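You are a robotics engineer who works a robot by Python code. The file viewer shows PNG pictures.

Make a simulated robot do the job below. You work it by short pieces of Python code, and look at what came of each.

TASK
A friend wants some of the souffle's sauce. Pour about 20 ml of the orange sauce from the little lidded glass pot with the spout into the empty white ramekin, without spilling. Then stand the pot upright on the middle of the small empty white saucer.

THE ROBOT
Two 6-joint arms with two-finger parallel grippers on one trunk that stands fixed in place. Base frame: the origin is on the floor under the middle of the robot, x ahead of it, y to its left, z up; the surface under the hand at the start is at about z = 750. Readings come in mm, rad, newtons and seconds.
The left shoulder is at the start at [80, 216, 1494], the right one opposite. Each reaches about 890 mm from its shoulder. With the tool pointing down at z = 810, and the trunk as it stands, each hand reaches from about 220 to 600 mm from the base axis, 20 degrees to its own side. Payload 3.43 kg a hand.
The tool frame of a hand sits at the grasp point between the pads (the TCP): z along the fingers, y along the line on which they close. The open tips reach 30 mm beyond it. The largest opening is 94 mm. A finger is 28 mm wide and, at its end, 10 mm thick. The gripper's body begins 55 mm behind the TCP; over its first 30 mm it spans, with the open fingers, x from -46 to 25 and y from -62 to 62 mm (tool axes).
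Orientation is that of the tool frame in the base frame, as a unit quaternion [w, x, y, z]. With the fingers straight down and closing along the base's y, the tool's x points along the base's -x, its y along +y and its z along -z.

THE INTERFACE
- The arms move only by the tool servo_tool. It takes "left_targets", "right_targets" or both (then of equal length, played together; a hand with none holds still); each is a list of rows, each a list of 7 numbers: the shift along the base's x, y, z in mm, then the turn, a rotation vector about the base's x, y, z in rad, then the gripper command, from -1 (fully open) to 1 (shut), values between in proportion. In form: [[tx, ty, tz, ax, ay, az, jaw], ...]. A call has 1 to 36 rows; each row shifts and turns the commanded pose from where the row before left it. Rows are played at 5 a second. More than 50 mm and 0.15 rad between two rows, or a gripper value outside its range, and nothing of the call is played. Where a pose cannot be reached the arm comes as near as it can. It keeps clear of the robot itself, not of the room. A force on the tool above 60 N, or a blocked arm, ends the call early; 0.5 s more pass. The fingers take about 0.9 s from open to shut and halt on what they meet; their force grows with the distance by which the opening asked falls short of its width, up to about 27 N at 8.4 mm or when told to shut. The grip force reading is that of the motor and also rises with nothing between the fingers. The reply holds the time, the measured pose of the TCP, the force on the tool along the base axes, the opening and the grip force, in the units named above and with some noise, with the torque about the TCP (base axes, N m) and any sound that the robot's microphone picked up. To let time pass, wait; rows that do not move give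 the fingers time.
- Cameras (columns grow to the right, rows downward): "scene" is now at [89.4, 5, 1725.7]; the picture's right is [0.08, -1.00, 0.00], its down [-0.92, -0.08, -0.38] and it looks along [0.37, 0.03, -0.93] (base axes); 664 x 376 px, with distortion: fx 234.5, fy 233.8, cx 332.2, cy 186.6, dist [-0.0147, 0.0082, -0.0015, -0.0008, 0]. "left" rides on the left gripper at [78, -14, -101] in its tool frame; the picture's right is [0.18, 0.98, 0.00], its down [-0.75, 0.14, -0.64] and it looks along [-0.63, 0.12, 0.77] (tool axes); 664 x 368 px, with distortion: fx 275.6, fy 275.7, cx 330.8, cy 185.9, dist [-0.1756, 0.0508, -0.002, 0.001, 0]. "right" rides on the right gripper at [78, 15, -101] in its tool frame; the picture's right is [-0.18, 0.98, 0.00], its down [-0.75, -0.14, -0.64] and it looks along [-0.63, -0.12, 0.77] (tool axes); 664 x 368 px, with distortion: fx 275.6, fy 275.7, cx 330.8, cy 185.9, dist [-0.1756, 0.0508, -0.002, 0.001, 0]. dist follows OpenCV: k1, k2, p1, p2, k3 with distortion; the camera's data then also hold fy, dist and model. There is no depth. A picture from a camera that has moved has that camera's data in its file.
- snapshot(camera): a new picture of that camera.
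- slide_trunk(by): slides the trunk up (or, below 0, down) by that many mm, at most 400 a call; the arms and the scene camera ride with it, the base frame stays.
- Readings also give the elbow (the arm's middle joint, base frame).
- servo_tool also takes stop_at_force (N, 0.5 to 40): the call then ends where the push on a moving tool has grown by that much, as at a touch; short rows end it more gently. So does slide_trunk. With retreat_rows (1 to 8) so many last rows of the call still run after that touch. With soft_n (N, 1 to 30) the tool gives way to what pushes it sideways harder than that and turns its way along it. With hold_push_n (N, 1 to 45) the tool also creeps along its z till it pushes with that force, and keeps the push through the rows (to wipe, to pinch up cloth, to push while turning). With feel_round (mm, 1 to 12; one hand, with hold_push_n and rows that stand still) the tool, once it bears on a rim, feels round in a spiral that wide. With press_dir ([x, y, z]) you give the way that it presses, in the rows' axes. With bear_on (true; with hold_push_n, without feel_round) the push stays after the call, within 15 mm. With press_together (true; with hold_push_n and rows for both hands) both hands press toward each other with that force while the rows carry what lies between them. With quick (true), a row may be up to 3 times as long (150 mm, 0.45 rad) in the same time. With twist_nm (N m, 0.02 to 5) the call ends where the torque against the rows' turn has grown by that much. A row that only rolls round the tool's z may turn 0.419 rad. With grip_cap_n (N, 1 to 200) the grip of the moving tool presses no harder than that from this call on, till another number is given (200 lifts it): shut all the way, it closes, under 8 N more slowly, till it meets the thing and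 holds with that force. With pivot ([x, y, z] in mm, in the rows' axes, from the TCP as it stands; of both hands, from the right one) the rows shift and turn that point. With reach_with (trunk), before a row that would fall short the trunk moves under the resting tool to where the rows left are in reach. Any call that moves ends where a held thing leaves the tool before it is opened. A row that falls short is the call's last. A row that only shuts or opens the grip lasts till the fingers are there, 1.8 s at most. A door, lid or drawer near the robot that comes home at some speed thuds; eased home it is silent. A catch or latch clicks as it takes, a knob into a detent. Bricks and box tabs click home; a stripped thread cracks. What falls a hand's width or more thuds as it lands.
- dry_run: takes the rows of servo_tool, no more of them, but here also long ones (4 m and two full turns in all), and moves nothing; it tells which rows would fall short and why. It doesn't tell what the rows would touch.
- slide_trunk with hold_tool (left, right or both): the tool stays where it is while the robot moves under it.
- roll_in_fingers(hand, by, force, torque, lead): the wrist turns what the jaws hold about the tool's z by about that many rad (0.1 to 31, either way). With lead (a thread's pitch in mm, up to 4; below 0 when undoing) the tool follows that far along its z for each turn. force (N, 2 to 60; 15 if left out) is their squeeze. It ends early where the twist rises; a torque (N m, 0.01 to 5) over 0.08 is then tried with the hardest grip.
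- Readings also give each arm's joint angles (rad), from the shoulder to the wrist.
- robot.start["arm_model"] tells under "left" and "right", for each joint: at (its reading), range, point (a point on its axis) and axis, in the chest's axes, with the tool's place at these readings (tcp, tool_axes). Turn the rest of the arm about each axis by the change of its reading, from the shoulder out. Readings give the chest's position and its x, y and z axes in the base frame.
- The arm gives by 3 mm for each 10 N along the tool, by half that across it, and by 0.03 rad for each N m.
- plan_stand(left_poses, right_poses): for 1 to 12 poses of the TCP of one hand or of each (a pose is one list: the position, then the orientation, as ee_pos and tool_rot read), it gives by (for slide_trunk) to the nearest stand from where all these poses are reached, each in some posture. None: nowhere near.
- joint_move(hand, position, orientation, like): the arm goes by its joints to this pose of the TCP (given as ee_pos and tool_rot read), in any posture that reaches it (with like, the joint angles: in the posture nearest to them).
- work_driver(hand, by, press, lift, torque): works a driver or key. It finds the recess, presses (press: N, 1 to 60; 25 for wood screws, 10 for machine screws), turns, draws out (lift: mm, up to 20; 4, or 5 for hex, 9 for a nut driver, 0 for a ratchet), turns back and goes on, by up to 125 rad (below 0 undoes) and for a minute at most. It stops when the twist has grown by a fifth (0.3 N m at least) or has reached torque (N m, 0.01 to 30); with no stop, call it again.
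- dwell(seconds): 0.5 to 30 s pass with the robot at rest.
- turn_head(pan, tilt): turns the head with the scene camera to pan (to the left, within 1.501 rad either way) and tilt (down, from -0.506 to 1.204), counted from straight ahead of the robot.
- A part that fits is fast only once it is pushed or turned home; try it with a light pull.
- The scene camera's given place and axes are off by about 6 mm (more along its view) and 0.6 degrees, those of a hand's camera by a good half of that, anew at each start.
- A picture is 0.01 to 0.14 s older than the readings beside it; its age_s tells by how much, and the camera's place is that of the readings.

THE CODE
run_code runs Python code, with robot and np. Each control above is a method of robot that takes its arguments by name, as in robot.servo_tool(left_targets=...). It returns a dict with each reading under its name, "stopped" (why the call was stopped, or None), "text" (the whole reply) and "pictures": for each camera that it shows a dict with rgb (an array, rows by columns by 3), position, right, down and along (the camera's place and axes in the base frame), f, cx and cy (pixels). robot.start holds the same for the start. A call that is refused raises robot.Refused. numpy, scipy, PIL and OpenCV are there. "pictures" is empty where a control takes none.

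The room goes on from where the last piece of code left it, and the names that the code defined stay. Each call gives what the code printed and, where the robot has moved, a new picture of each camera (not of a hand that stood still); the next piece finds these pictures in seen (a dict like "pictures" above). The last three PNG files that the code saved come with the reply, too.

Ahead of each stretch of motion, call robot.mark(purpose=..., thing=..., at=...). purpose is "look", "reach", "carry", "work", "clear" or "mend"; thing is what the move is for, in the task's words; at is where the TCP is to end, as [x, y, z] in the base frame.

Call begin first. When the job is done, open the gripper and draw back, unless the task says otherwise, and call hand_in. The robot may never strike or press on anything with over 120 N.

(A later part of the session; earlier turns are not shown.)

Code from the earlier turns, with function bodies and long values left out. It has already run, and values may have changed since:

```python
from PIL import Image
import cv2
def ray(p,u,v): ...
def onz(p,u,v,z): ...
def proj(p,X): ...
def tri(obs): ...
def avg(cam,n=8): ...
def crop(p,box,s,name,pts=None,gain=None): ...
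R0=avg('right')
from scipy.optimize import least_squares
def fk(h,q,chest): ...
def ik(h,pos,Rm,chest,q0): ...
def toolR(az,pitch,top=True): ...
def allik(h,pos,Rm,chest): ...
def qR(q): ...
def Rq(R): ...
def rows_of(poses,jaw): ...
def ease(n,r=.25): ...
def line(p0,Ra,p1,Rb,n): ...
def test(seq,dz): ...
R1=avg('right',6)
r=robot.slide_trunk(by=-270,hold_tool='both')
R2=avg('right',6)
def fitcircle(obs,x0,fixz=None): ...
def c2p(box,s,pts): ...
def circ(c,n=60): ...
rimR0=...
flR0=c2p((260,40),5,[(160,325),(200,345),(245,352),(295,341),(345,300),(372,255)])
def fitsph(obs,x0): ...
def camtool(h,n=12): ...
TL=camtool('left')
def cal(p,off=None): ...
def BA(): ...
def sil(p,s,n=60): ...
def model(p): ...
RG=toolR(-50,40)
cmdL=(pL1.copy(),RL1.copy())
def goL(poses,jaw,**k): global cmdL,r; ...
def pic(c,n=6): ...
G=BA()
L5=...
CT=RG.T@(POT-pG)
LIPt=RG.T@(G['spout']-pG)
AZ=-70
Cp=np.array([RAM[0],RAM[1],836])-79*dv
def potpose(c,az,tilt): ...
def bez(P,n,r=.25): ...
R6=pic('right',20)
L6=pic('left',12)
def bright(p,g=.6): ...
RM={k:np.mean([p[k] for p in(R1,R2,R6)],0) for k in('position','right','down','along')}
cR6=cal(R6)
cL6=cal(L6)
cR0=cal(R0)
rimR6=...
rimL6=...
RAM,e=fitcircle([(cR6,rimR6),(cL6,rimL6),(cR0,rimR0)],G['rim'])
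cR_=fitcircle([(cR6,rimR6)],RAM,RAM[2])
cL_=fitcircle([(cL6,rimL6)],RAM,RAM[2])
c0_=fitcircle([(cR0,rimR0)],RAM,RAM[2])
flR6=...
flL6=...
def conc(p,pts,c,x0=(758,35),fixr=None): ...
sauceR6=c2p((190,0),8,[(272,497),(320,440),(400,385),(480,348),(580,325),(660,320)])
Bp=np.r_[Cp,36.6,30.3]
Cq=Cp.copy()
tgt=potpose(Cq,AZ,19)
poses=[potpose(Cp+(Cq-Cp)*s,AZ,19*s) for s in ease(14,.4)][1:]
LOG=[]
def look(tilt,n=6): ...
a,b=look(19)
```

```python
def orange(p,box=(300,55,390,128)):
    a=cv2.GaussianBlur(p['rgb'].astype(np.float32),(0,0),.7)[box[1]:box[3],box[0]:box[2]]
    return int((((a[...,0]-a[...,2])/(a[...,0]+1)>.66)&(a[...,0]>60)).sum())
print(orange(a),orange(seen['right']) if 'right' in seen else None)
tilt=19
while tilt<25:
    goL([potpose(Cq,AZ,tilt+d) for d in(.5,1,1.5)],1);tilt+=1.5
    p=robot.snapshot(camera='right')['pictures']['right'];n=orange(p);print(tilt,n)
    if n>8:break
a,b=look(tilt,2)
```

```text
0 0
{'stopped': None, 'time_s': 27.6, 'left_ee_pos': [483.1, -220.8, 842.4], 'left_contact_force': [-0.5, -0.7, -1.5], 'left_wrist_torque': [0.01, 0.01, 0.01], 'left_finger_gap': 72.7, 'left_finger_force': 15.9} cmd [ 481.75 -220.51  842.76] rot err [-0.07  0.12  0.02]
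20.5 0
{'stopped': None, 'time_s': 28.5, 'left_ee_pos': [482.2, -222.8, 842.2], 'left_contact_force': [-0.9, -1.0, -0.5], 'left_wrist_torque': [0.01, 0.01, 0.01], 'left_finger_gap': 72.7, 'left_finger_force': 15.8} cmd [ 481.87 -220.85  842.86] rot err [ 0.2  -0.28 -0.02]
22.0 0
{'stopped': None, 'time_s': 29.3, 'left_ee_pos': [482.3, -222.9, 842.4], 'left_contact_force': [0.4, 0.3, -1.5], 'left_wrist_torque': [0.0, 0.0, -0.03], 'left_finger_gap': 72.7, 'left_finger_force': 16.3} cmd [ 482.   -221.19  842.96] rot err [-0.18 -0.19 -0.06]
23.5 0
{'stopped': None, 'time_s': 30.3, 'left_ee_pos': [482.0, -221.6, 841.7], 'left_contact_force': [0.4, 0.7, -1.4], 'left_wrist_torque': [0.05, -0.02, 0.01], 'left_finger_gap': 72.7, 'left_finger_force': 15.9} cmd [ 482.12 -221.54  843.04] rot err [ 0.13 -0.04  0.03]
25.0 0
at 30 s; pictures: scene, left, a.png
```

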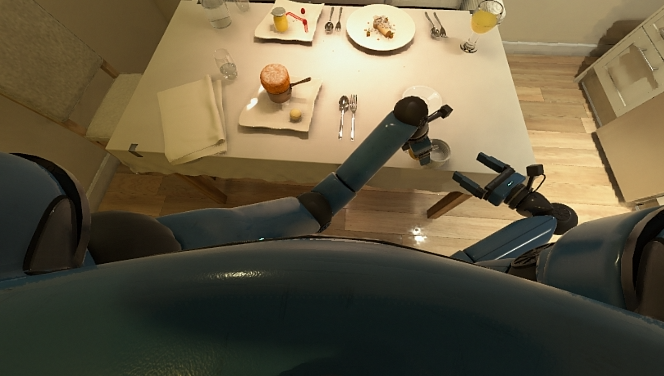

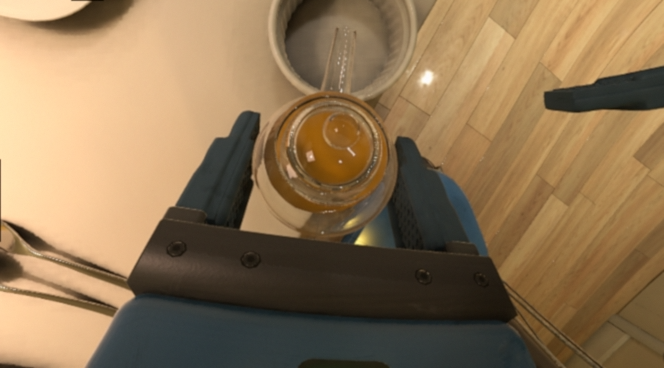

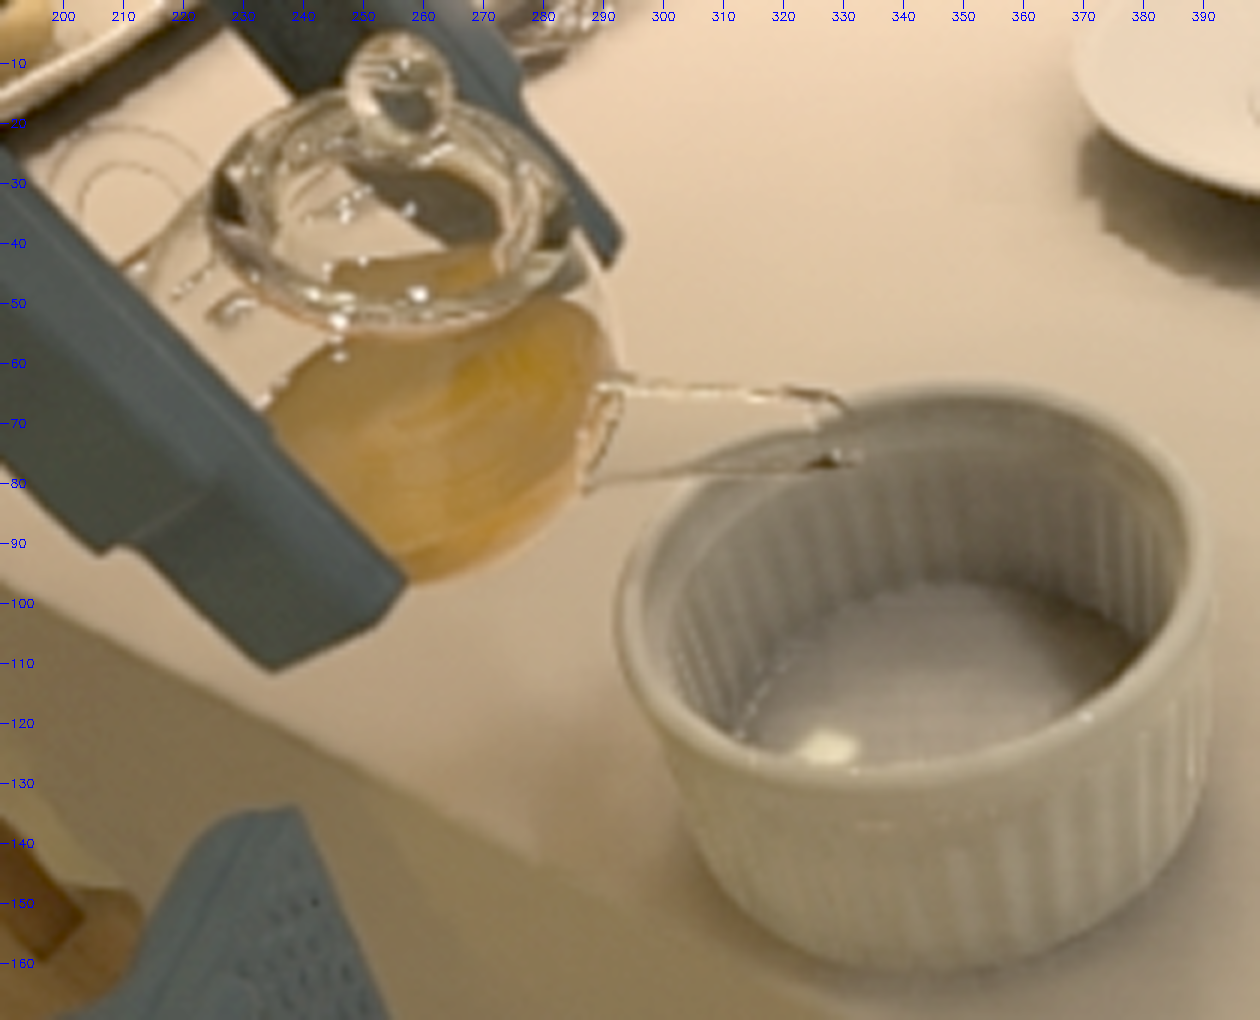

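```python
while tilt<31:
    goL([potpose(Cq,AZ,tilt+d) for d in(.5,1,1.5)],1);tilt+=1.5
    p=robot.snapshot(camera='right')['pictures']['right'];n=orange(p);print(tilt,n)
    if n>4:break
a,b=look(tilt,2)
```

```text
{'stopped': None, 'time_s': 31.1, 'left_ee_pos': [482.8, -222.0, 841.9], 'left_contact_force': [-1.2, -0.6, -1.2], 'left_wrist_torque': [0.03, -0.01, -0.02], 'left_finger_gap': 72.7, 'left_finger_force': 16.1} cmd [ 482.25 -221.88  843.11] rot err [-0.13  0.07  0.03]
26.5 0
{'stopped': None, 'time_s': 31.9, 'left_ee_pos': [482.8, -222.4, 841.4], 'left_contact_force': [-0.1, 0.1, -1.1], 'left_wrist_torque': [-0.01, 0.01, 0.01], 'left_finger_gap': 72.7, 'left_finger_force': 15.8} cmd [ 482.38 -222.23  843.18] rot err [ 0.03 -0.28 -0.11]
28.0 0
{'stopped': None, 'time_s': 32.8, 'left_ee_pos': [482.7, -221.6, 841.7], 'left_contact_force': [-0.1, -0.2, -1.5], 'left_wrist_torque': [0.05, 0.02, -0.02], 'left_finger_gap': 72.7, 'left_finger_force': 16.0} cmd [ 482.5  -222.58  843.23] rot err [-0.   -0.03 -0.05]
29.5 0
{'stopped': None, 'time_s': 33.7, 'left_ee_pos': [482.0, -224.0, 844.1], 'left_contact_force': [0.6, -1.0, -0.8], 'left_wrist_torque': [0.0, -0.02, -0.01], 'left_finger_gap': 72.7, 'left_finger_force': 16.1} cmd [ 482.63 -222.93  843.28] rot err [ 0.02 -0.12 -0.  ]
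31.0 105
at 34 s; pictures: scene, left, a.png
```

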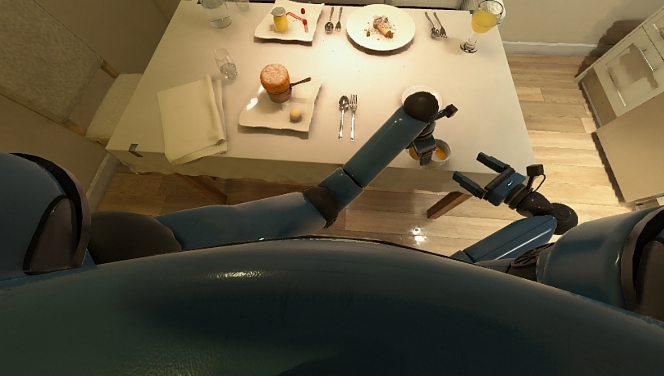

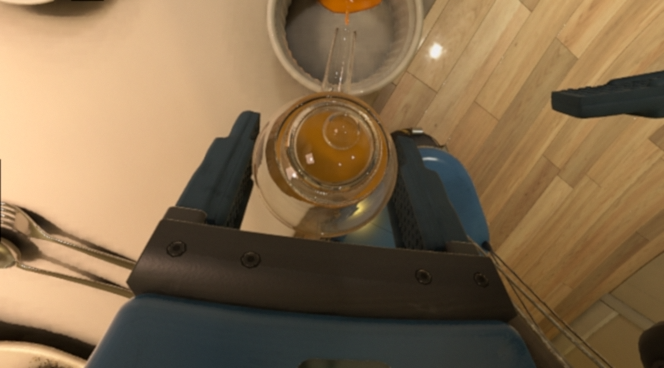

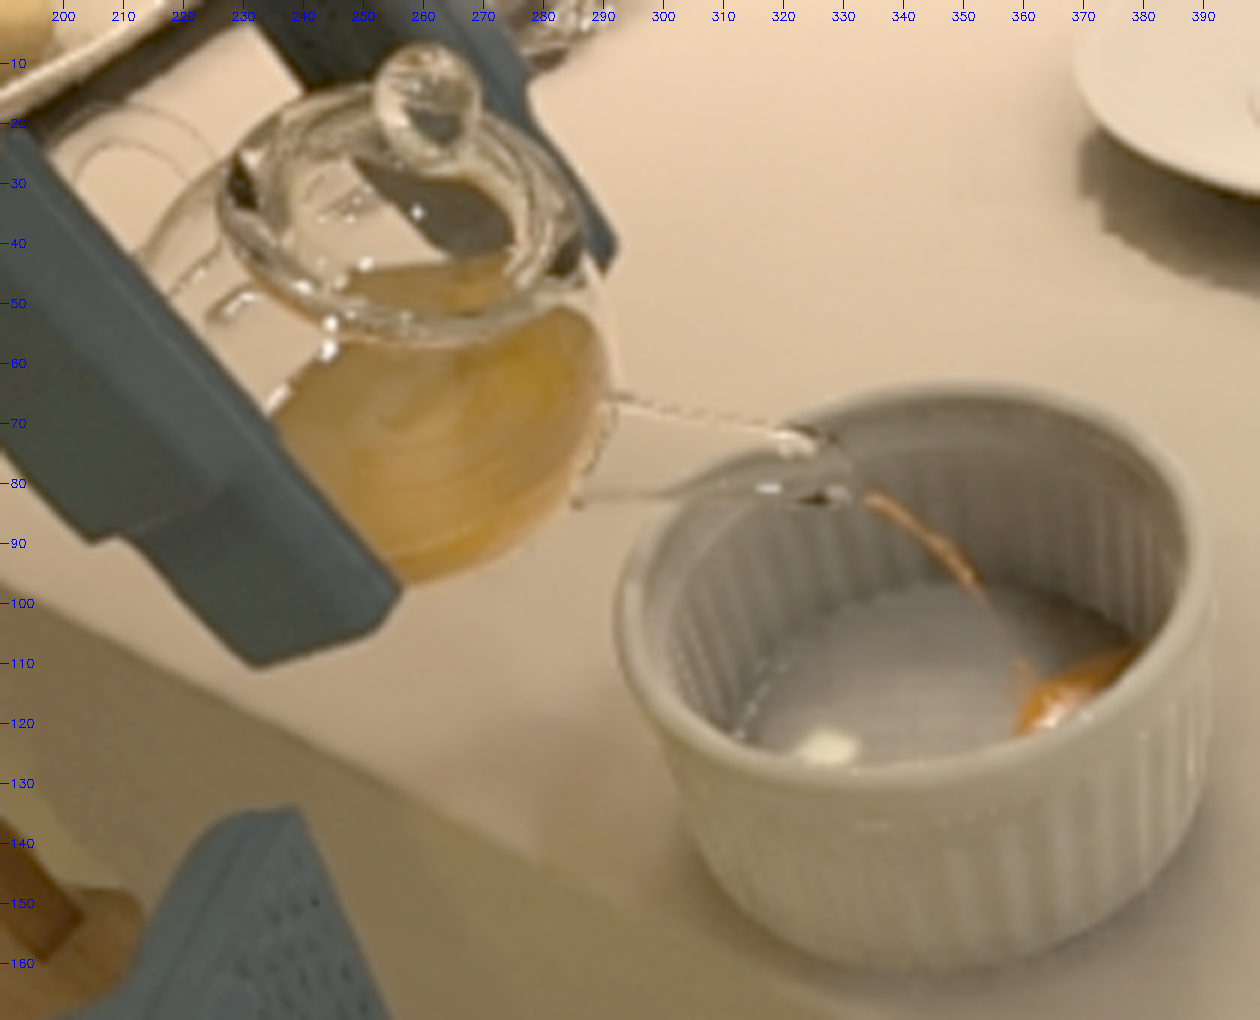

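```python
s0=robot.snapshot(camera='right');print(s0['text'],s0['taken'])
r=robot.dwell(seconds=1.5);print(r['time_s'])
a,b=look(tilt,2)
crop(bright(s0['pictures']['right']),(190,0,400,170),4,'b.png')
```

```text
taken 
38.3
at 38 s; pictures: scene, a.png, b.png
```

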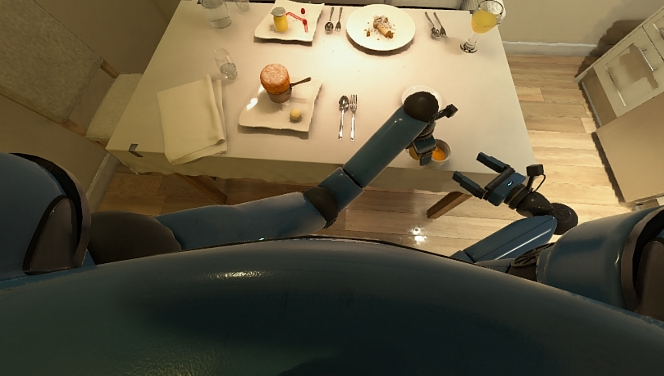

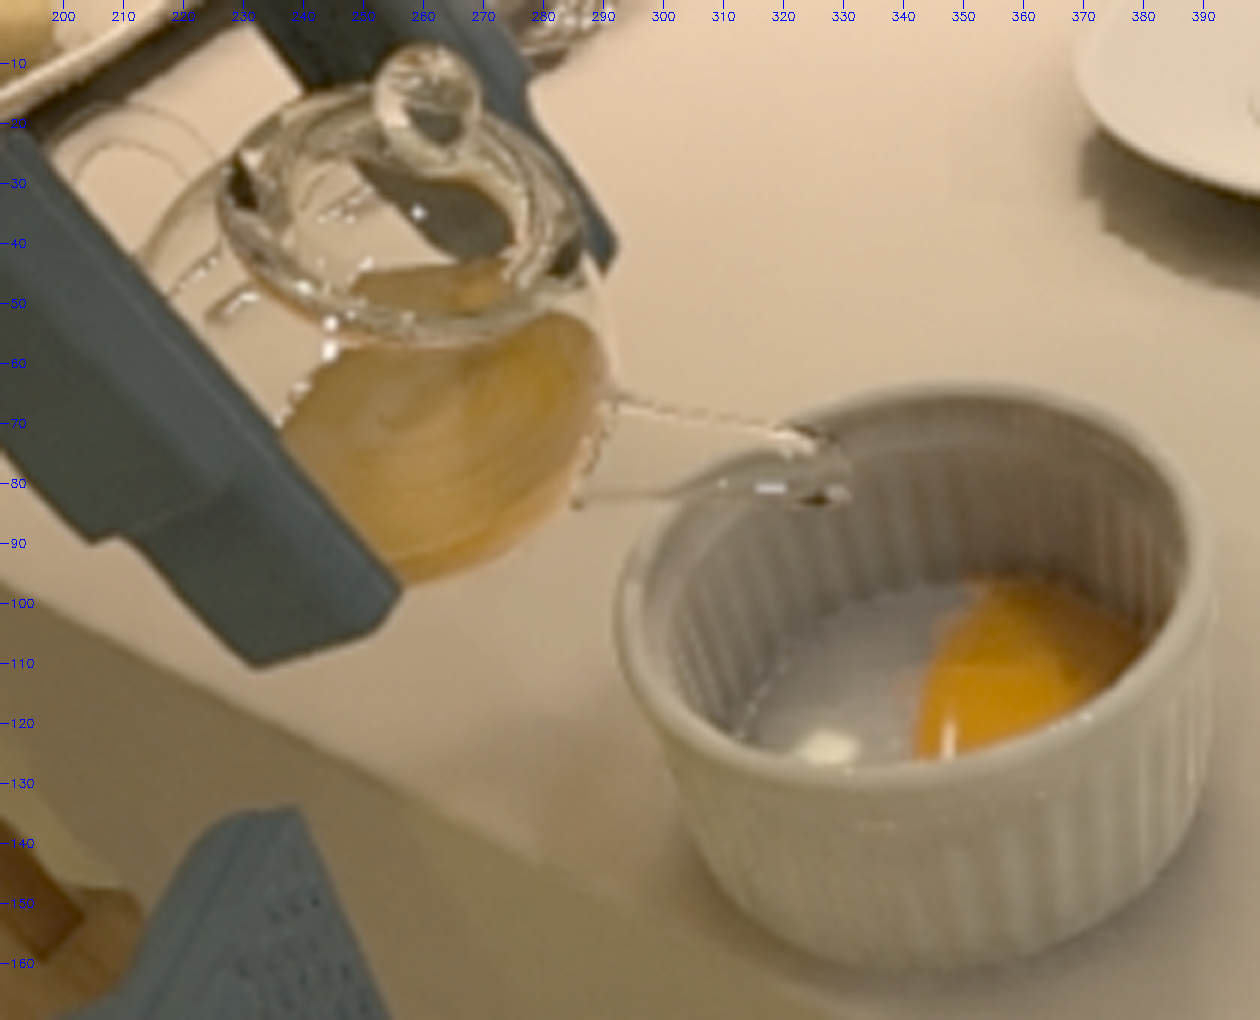

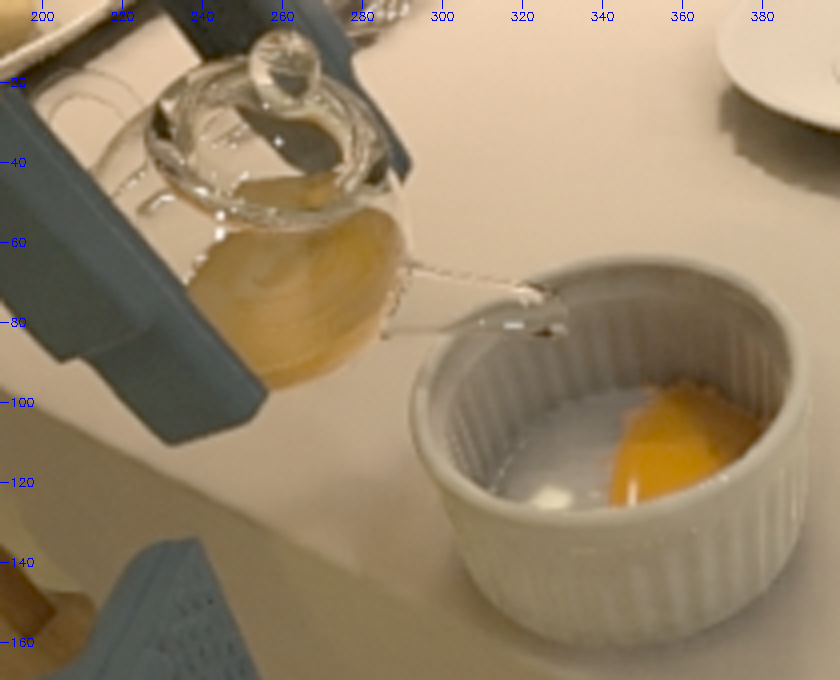

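```python
a,b=look(tilt,10)
goL([potpose(Cq,AZ,tilt+d) for d in(.5,1,1.5,2,2.5)]+[potpose(Cq,AZ,tilt+2.5)]*2,1);tilt+=2.5
s0=robot.snapshot(camera='right')
r=robot.dwell(seconds=2.5);print(r['time_s'])
a,b=look(tilt,8)
crop(bright(s0['pictures']['right']),(190,0,400,170),4,'b.png')
```

```text
{'stopped': None, 'time_s': 39.8, 'left_ee_pos': [482.6, -224.1, 841.5], 'left_contact_force': [0.7, 0.0, -0.9], 'left_wrist_torque': [0.02, -0.02, 0.01], 'left_finger_gap': 72.7, 'left_finger_force': 15.2} cmd [ 482.85 -223.52  843.33] rot err [-0.2  -0.35 -0.04]
left_mean force: [-0.2, 0.29, -0.96]
right_mean force: [0.36, -0.17, -0.12]
42.4
at 42 s; pictures: scene, a.png, b.png
```

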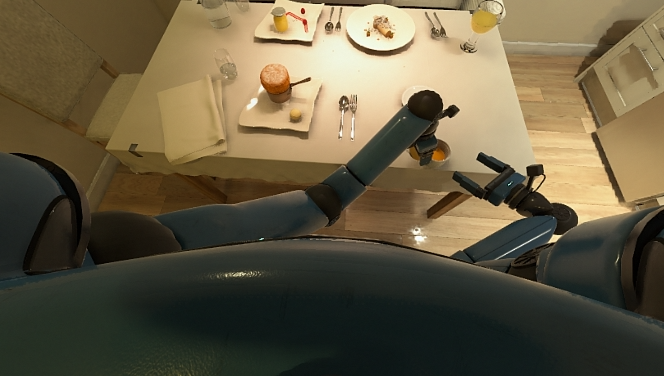

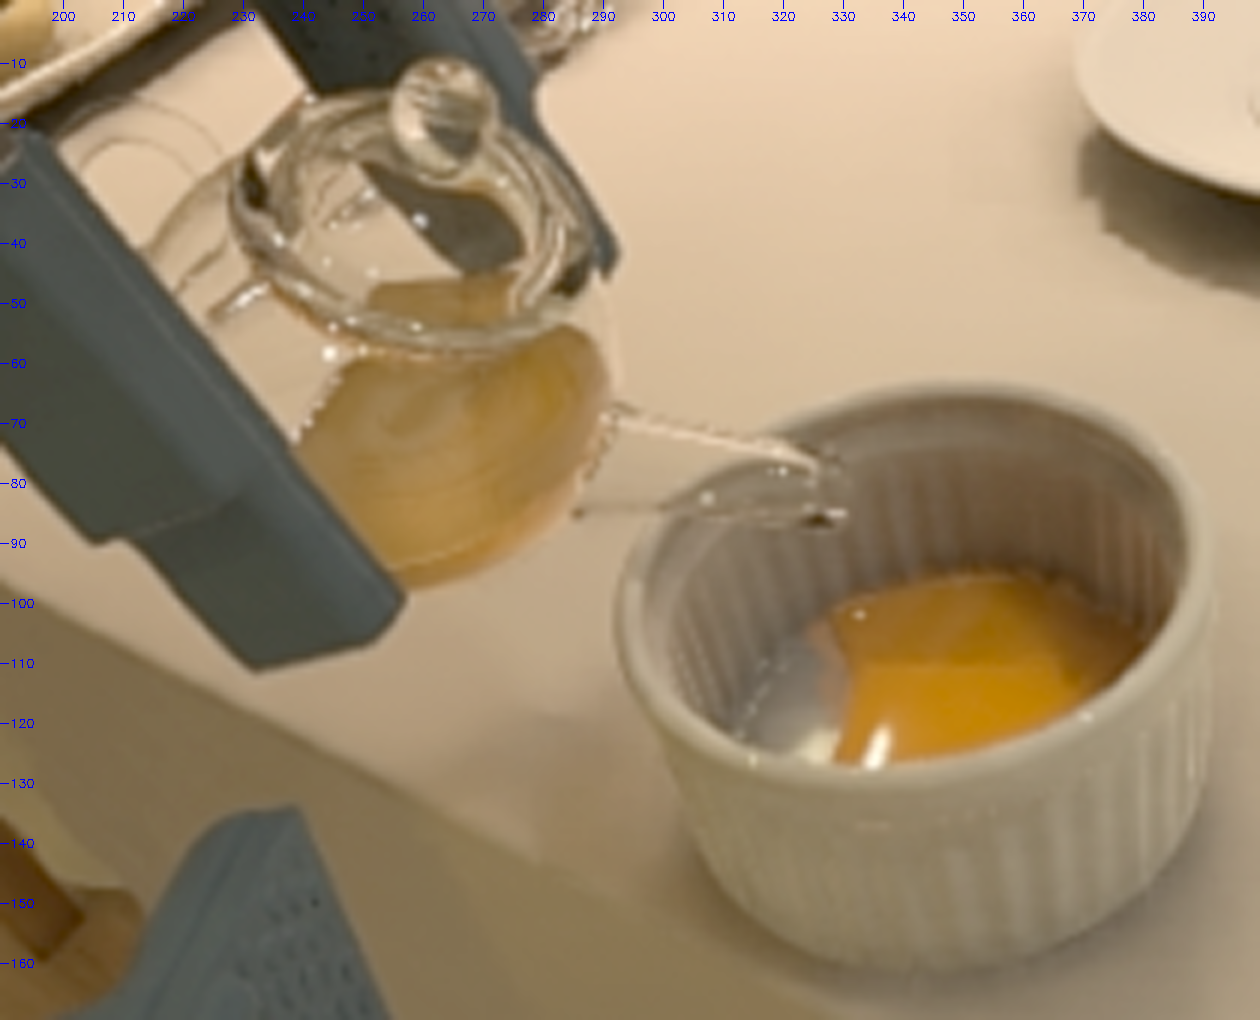

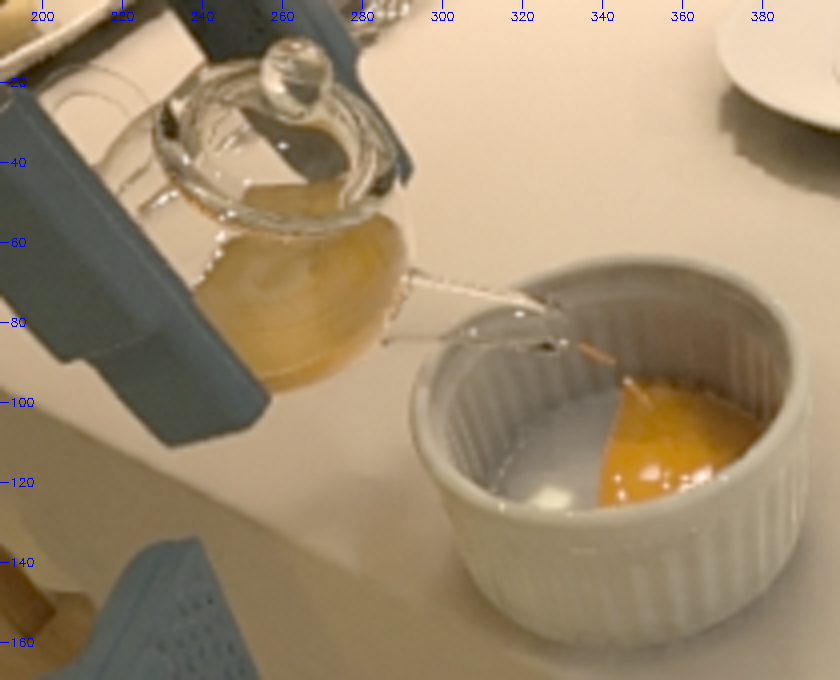

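```python
a,b=look(tilt,12)
print([(l[0],l[1]) for l in LOG])
def sat(p):
    f=p['rgb'].astype(np.float32);return (f[...,0]-f[...,2])/(f[...,0]+8)
def sheet(ps_,box,s,name,cols=3,pts=None,fn=None):
    ims=[]
    for i,p in enumerate(ps_):
        crop(fn(p) if fn else p,box,s,'/tmp/t.png',None if pts is None else pts[i]);ims.append(np.array(Image.open('/tmp/t.png')))
    while len(ims)%cols: ims.append(ims[0]*0)
    Image.fromarray(np.vstack([np.hstack(ims[i:i+cols]) for i in range(0,len(ims),cols)])).save(name)
STATES=[(0,Cp,R6,L6)]+[(LOG[i][0],Cq,LOG[i][2],LOG[i][3]) for i in(0,1,4,6)]
sheet([L5]+[s[3] for s in STATES],(245,85,405,245),3,'a.png',fn=bright)
sheet([s[2] for s in STATES],(205,20,300,105),5,'b.png',fn=bright)
```

```text
[(19, 26.7), (25.0, 30.3), (31.0, 33.7), (31.0, 38.3), (31.0, 38.3), (33.5, 42.4), (33.5, 42.4)]
at 42 s; pictures: a.png, t.png, b.png
```

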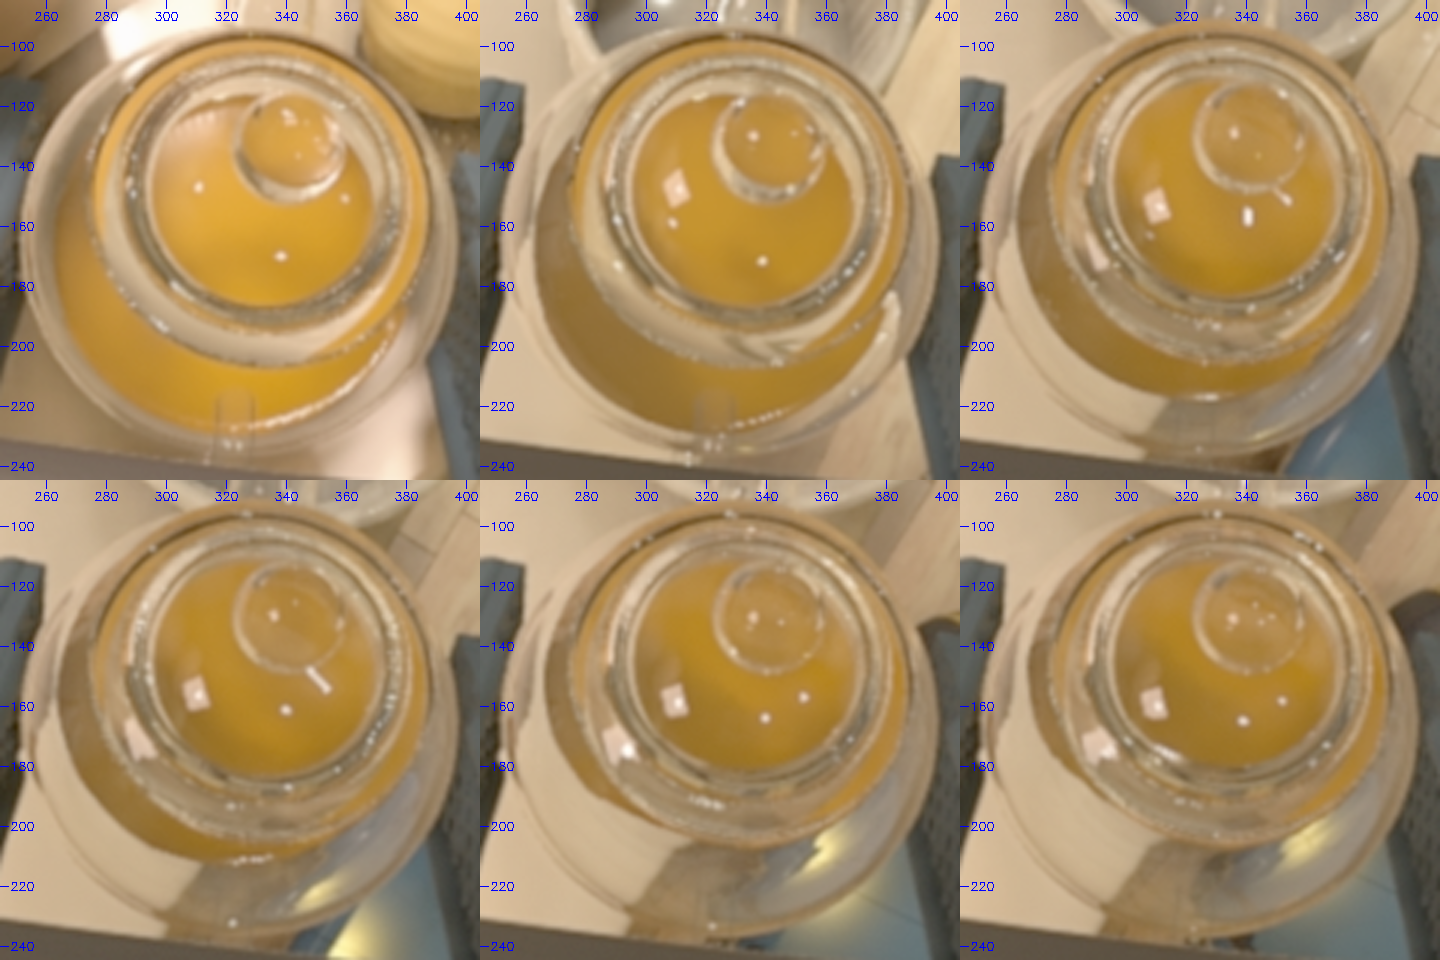

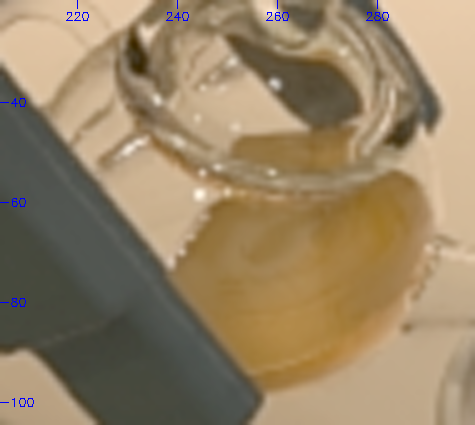

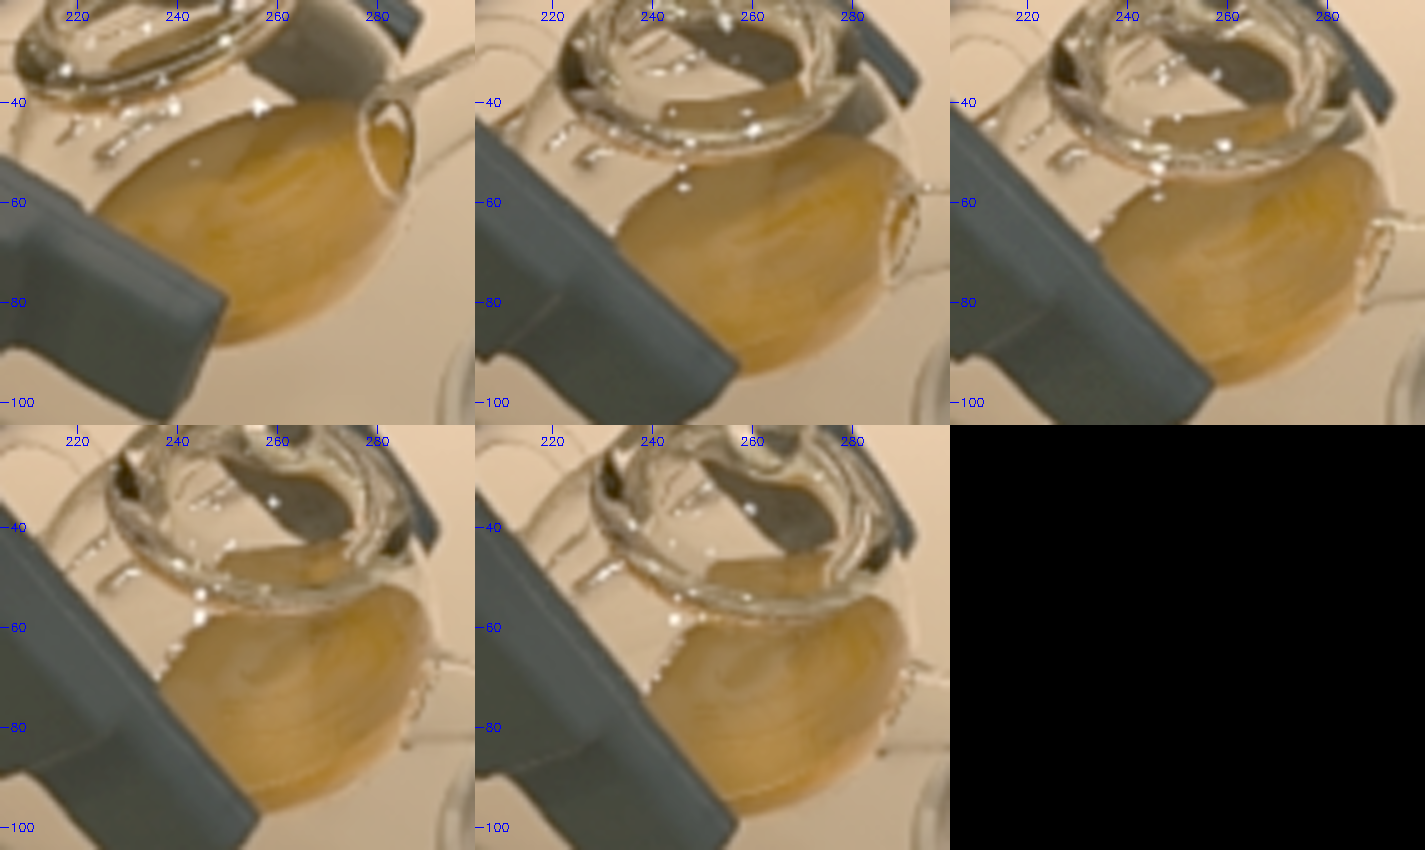

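```python
from scipy.spatial import ConvexHull
from scipy.ndimage import map_coordinates,gaussian_filter
def snap_edges(p,pts,cen,w=2.):
    S=gaussian_filter(sat(p),.6);out=[]
    for q in np.array(pts):
        n=q-cen;n/=np.linalg.norm(n);t=np.array([-n[1],n[0]]);s=np.arange(-w,w+.01,.1)
        pr=np.mean([map_coordinates(S,(q+k*t+s[:,None]*n)[:,::-1].T,order=3) for k in(-1,0,1)],0)
        out.append(q+n*s[np.argmin(np.gradient(pr))])
    return np.array(out)
def mL(i,pts): return c2p((245,85),3,[(x-480*(i%3),y-480*(i//3)) for x,y in pts])
def mR(i,pts): return c2p((205,20),5,[(x-475*(i%3),y-425*(i//3)) for x,y in pts])
EL=[mL(1,[(545,205),(535,260),(546,320),(580,378),(635,418),(680,430),(790,415),(850,375)]),
    mL(2,[(1030,170),(1017,225),(1026,280),(1060,335),(1115,378),(1170,396),(1250,394),(1300,373)]),
    mL(3,[(72,640),(58,695),(68,750),(100,803),(150,843),(200,860),(300,853)]),
    mL(4,[(557,640),(546,690),(556,740),(580,780),(600,797)]),
    mL(5,[(1040,630),(1030,675),(1037,720),(1055,755),(1075,773)])]
ER=[mR(0,[(100,205),(130,174),(175,141),(220,119),(290,103),(335,100),(372,228),(335,278),(290,318),(240,340)]),
    mR(1,[(620,228),(640,200),(668,178),(830,135),(865,143),(893,165),(866,295),(825,340),(770,370)]),
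    mR(2,[(1105,238),(1125,208),(1145,192),(1345,152),(1370,162),(1382,190),(1343,305),(1300,350),(1245,380)]),
    mR(3,[(165,678),(182,645),(198,625),(390,587),(415,597),(430,630),(398,725),(355,772),(295,805)]),
    mR(4,[(652,685),(668,652),(684,632),(872,597),(893,607),(906,640),(873,725),(830,778),(775,810)])]
EL=[snap_edges(s[3],e,np.array([325,155.])) for s,e in zip(STATES,EL)]
ER=[snap_edges(s[2],e,np.array([260,70.]),1.5) for s,e in zip(STATES,ER)]
# pose check by the finger corners seen in the right camera
FC=[c2p((190,0),6,x) for x in([(363,481),(288,631)],[(409,558),(284,666)],[(409,578),(272,676)],[(403,590),(258,671)],[(407,597),(255,673)])]
DO=[]
for s,fc in zip(STATES,FC):
    p_,R_=potpose(s[1],AZ,s[0]);pr=proj(cR6,[p_+R_@[13.7,36.4,29.5],p_+R_@[-12,46,29]]);DO.append((np.array(fc)-pr).mean(0));print(s[0],(np.array(fc)-pr).ravel())
DO=np.array(DO)-np.mean(DO,0)
cTL=cal(TL)
PF=RG.T@np.stack([[np.cos(np.radians(-50)),np.sin(np.radians(-50)),0],[-np.sin(np.radians(-50)),np.cos(np.radians(-50)),0],[0,0,1]],1)
ph=np.linspace(0,2*np.pi,120,endpoint=False);th=np.linspace(-np.pi/2,1.2,70)
def cavity(a,c,n):
    rr=a*np.abs(np.cos(th))**(2/n);zz=c*np.sign(th)*np.abs(np.sin(th))**(2/n);return rr,zz
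def volume(sh,tilt,lev):
    a,c,n=sh[:3];z=np.linspace(-c,c,400);rr=a*np.maximum(1-np.abs(z/c)**n,1e-9)**(1/n);t=np.radians(max(tilt,.5))
    x0=(z*np.cos(t)-lev)/np.sin(t);u=np.clip(x0/rr,-1,1);A=rr**2*(np.arccos(u)-u*np.sqrt(1-u*u));return A.sum()*(z[1]-z[0])/1000
from scipy.optimize import brentq
def level(sh,tilt,V): return brentq(lambda l:volume(sh,tilt,l)-V,-45,30)
def body(sh,tilt,lev):
    rr,zz=cavity(*sh[:3]);X=np.stack([rr[:,None]*np.cos(ph),rr[:,None]*np.sin(ph),zz[:,None]+0*ph],-1);t=np.radians(tilt)
    H=X[...,2]*np.cos(t)-X[...,0]*np.sin(t)-lev;m=H[:-1]*H[1:]<0;f=(H[:-1][m]/(H[:-1][m]-H[1:][m]))[:,None]
    P_=np.vstack([X[::2,::2][H[::2,::2]<0],X[:-1][m]*(1-f)+X[1:][m]*f])+sh[3:6]
    return P_@PF.T+CT
def outl(sh,s,V):
    Xt=body(sh,s[0],level(sh,s[0],V));p_,R_=potpose(s[1],AZ,s[0]);return proj(cTL,Xt),proj(cR6,Xt@R_.T+p_)
def sd(P_,q):
    E=ConvexHull(P_).equations;return (q@E[:,:2].T+E[:,2]).max(1) if len(q) else np.zeros(0)
def fitpot(verbose=True):
    def f(x):
        sh=x[:6];res=[(x[2]-2.1)/.3,x[3]/1.5,x[4]/1.5,x[5]/3,x[6]/1.5,x[7]/1.5]
        for i,s in enumerate(STATES):
            V=x[8]-(x[9+i-3] if i>=3 else 0);l,r_=outl(sh,s,V)
            res+=list(sd(l,EL[i])/.6)+list(sd(r_+x[6:8]+DO[i],ER[i])/.5)
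        return np.array(res)
    x0=np.r_[34.5,27,2.1,0,0,0,0,0,38,np.linspace(3,10,len(STATES)-3)]
    s=least_squares(lambda y:f(y-100),x0+100,diff_step=3e-4,loss='soft_l1');x=s.x-100;sdv=np.sqrt(np.diag(np.linalg.inv(s.jac.T@s.jac)))
    print('shape',x[:8],'V0',x[8].round(1),'poured',x[9:],'+-',sdv[8:],'rms',s.fun.std().round(2));print('levels',[round(level(x[:6],s_[0],x[8]-(x[6+i] if i>=3 else 0))+x[5],1) for i,s_ in enumerate(STATES)]);return x
xf=fitpot()
```

```text
0 [-0.63  3.11 -0.03  1.59]
19 [0.35 1.28 0.7  0.74]
25.0 [-0.08  2.42  0.46  2.58]
31.0 [-1.22  2.35 -0.05  2.08]
33.5 [-0.53  2.69  0.22  2.6 ]
Traceback (most recent call last):
  File "code28", line 58, in <lambda>
    s=least_squares(lambda y:f(y-100),x0+100,diff_step=3e-4,loss='soft_l1');x=s.x-100;sdv=np.sqrt(np.diag(np.linalg.inv(s.jac.T@s.jac)))
                             ~^^^^^^^
  File "code28", line 54, in f
    V=x[8]-(x[9+i-3] if i>=3 else 0);l,r_=outl(sh,s,V)
                                          ~~~~^^^^^^^^
  File "code28", line 47, in outl
    Xt=body(sh,s[0],level(sh,s[0],V));p_,R_=potpose(s[1],AZ,s[0]);return proj(cTL,Xt),proj(cR6,Xt@R_.T+p_)
                    ~~~~~^^^^^^^^^^^
  File "code28", line 40, in level
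    def level(sh,tilt,V): return brentq(lambda l:volume(sh,tilt,l)-V,-45,30)
                                 ~~~~~~^^^^^^^^^^^^^^^^^^^^^^^^^^^^^^^^^^^^^
ValueError: f(a) and f(b) must have different signs
at 42 s; pictures: none, as the robot has not moved
```

```python
def fitpot():
    def f(x):
        sh=x[:6];res=[(x[2]-2.1)/.3,x[3]/1.5,x[4]/1.5,x[5]/3,x[6]/1.5,x[7]/1.5]
        for i,s in enumerate(STATES):
            V=max(x[8]-(x[9+i-3] if i>=3 else 0),1);l,r_=outl(sh,s,V)
            res+=list(sd(l,EL[i])/.6)+list(sd(r_+x[6:8]+DO[i],ER[i])/.5)
        return np.array(res)
    def J(x):
        f0=f(x);return np.stack([(f(x+e*.03)-f0)/.03 for e in np.eye(len(x))],1)
    m=len(STATES)-3
    x0=np.r_[34.5,27,2.1,0,0,0,0,0,38,np.linspace(3,4*m,m)]
    s=least_squares(f,x0,J,loss='soft_l1',bounds=(np.r_[30,20,1.6,[-6]*5,20,[-3]*m],np.r_[38,35,3,[6]*5,65,[35]*m]),max_nfev=25);x=s.x;sdv=np.sqrt(np.diag(np.linalg.inv(s.jac.T@s.jac)))
    print('shape',x[:8],'V0',x[8].round(1),'poured',x[9:],'+-',sdv[8:],'rms',s.fun.std().round(2));print('levels',[round(float(level(x[:6],s_[0],x[8]-(x[6+i] if i>=3 else 0))+x[5]),1) for i,s_ in enumerate(STATES)]);return x
xf=fitpot()
```

```text
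shape [32.72 23.88  2.4   0.88 -0.05  2.97  1.18  3.2 ] V0 34.2 poured [5.44 8.46] +- [1.06 0.69 0.69] rms 1.47
levels [-4.5, -4.7, -4.8, -6.8, -8.1]
at 42 s; pictures: none, as the robot has not moved
```

```python
def Cat(t):
    c=Cq.copy();c[2]=Cq[2]+70.4*(np.sin(np.radians(t-12.6))-np.sin(np.radians(33.5-12.6)));return c
def tilt_to(t1,n,hold):
    global tilt
    ts=tilt+(t1-tilt)*ease(n,.2)[1:];ps_=[potpose(Cat(t),AZ,t) for t in ts]
    robot.mark(purpose="work",thing="pour the orange sauce into the ramekin",at=[float(x) for x in ps_[-1][0]])
    goL(ps_+[ps_[-1]]*hold,1);tilt=t1
print(robot.dry_run(left_targets=rows_of([cmdL]+[potpose(Cat(t),AZ,t) for t in(39,43,46,49,52)],1))['text'])
tilt_to(39,11,0)
s0=robot.snapshot(camera='right')
r=robot.dwell(seconds=3);print(r['time_s'])
a,b=look(tilt,8)
crop(bright(s0['pictures']['right']),(190,0,400,170),4,'b.png')
```

```text
every row is in reach
{'stopped': None, 'time_s': 44.8, 'left_ee_pos': [483.8, -225.1, 848.8], 'left_contact_force': [-0.4, -0.2, -0.1], 'left_wrist_torque': [0.0, 0.02, 0.0], 'left_finger_gap': 72.7, 'left_finger_force': 16.2} cmd [ 483.32 -224.81  849.54] rot err [-0.01 -0.21 -0.01]
47.9
at 48 s; pictures: scene, left, a.png, b.png
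```

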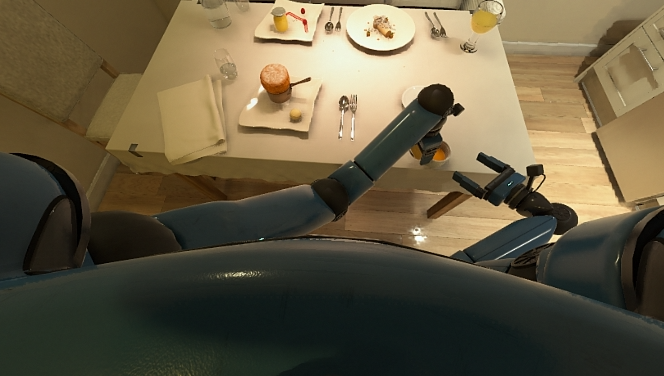

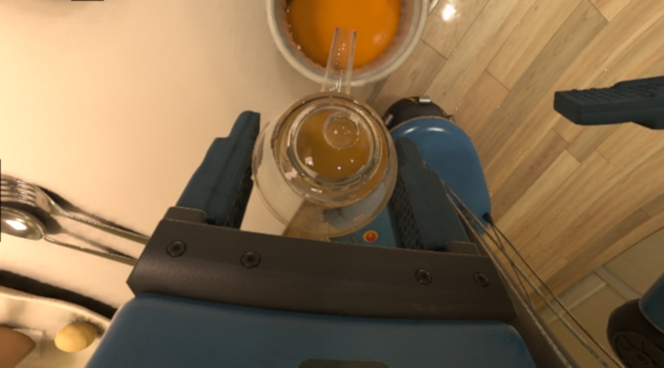

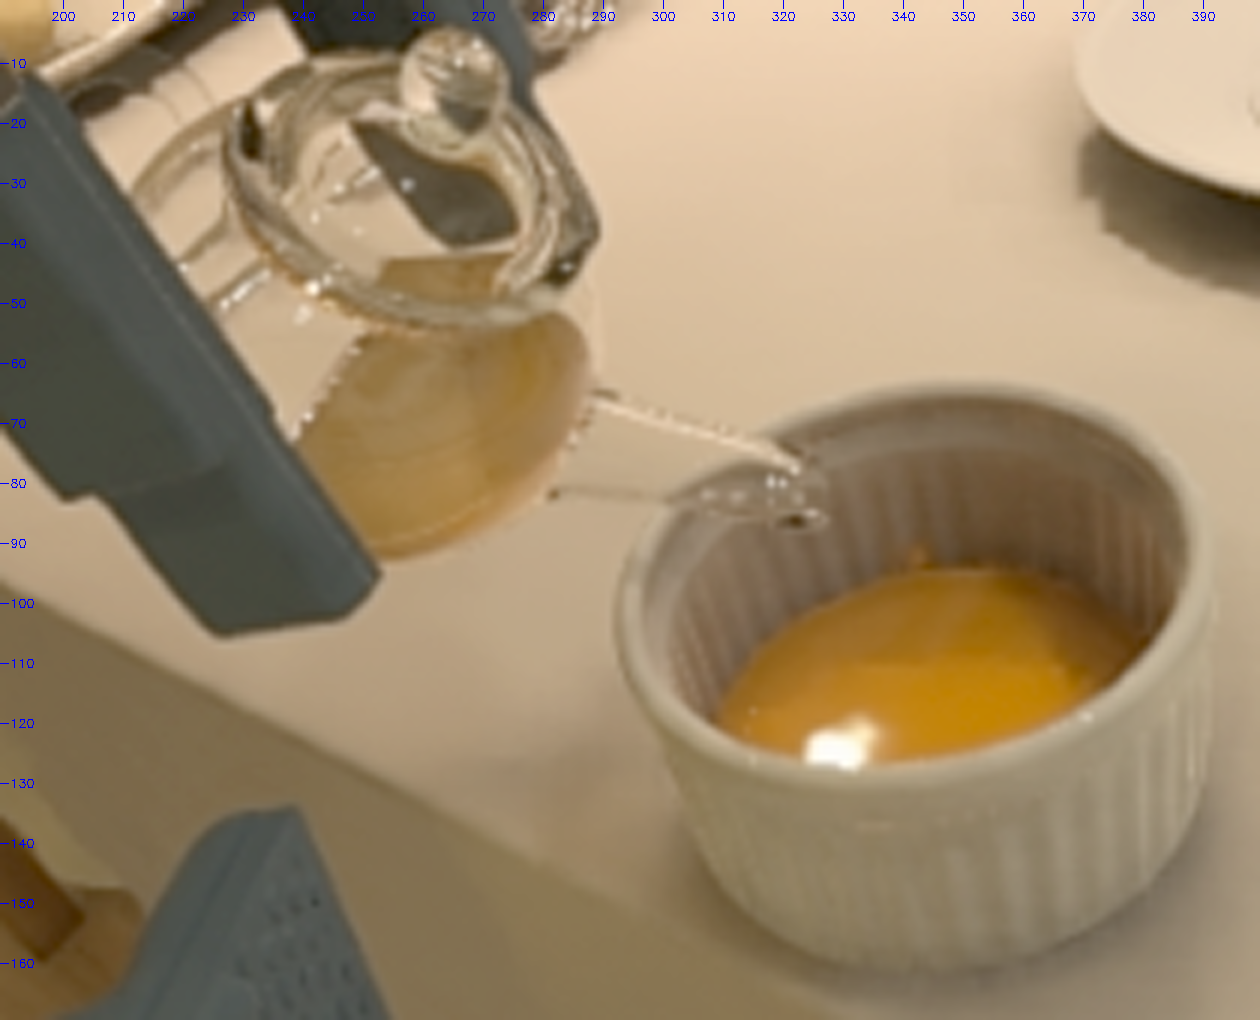

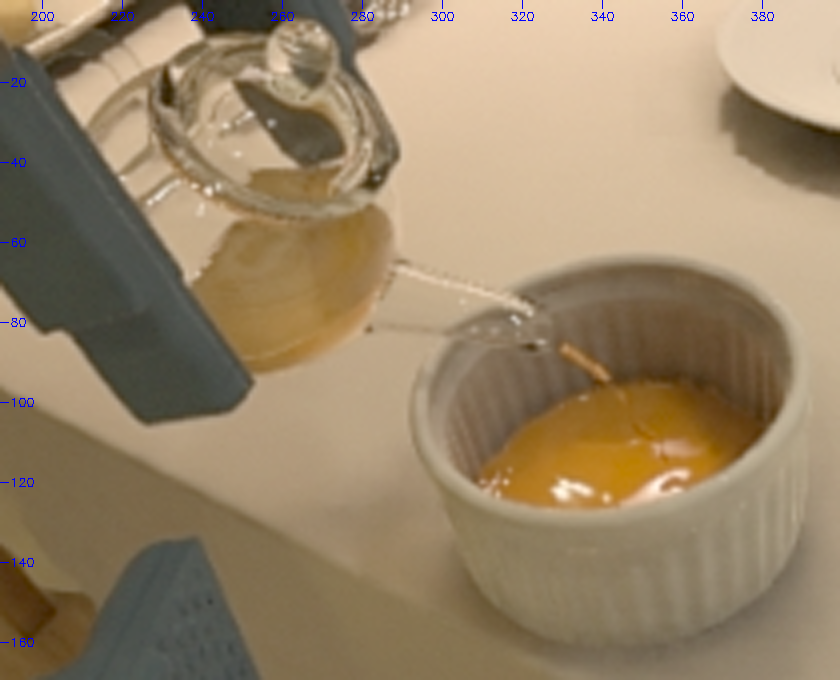

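```python
a,b=look(tilt,14)
def addstate(a,b,er,fc,el=()):
    global DO
    s=(tilt,Cat(tilt),a,b);STATES.append(s);ER.append(snap_edges(a,c2p((190,0),6,er),np.array([262,72.]),1.5));EL.append(np.array(el))
    p_,R_=potpose(s[1],AZ,s[0]);pr=proj(cR6,[p_+R_@[13.7,36.4,29.5],p_+R_@[-12,46,29]]);DO=np.vstack([DO,(np.array(c2p((190,0),6,fc))-pr).mean(0)-[-.08,2.14]]);print(DO[-1])
addstate(a,b,[(304,436),(325,392),(352,352),(555,313),(578,330),(588,365),(540,468),(485,525),(415,555)],[(382,574),(220,637)])
xf=fitpot()
def ramlevel(a):
    pts=proj(cR6,[[cR_[0][0]+36*np.cos(t),cR_[0][1]+36*np.sin(t),762.5] for t in np.radians(np.arange(-5,125,5))])
    e=snap_edges(a,pts,np.array([345,122.]),3.5)
    print('ramekin surface',conc(cR6,e,cR_[0]),[ (rr,conc(cR6,e,cR_[0],fixr=rr)[0][0].round(2)) for rr in(35,36,37,38)]);return e
e=ramlevel(a);print('floor edge',[ (rr,conc(cR6,flR6,cR_[0],fixr=rr)[0][0].round(2)) for rr in(35,36,37,38)])
sheet([R6,a],(295,75,395,135),8,'b.png',cols=1,pts=[e,e],fn=bright)
crop(bright(b),(255,0,440,110),6,'c.png')
```

```text
[-1.06  0.52]
shape [32.7  23.66  2.88  0.95 -0.08  3.85  1.03  2.34] V0 32.5 poured [ 5.2   8.01 15.35] +- [0.92 0.69 0.73 1.15] rms 1.52
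levels [-5.4, -5.4, -5.4, -7.4, -8.5, -11.8]
ramekin surface (array([759.83,  38.34]), np.float64(1.52)) [(35, np.float64(763.07)), (36, np.float64(762.1)), (37, np.float64(761.13)), (38, np.float64(760.16))]
floor edge [(35, np.float64(760.0)), (36, np.float64(758.95)), (37, np.float64(757.9)), (38, np.float64(756.85))]
at 48 s; pictures: t.png, b.png, c.png
```

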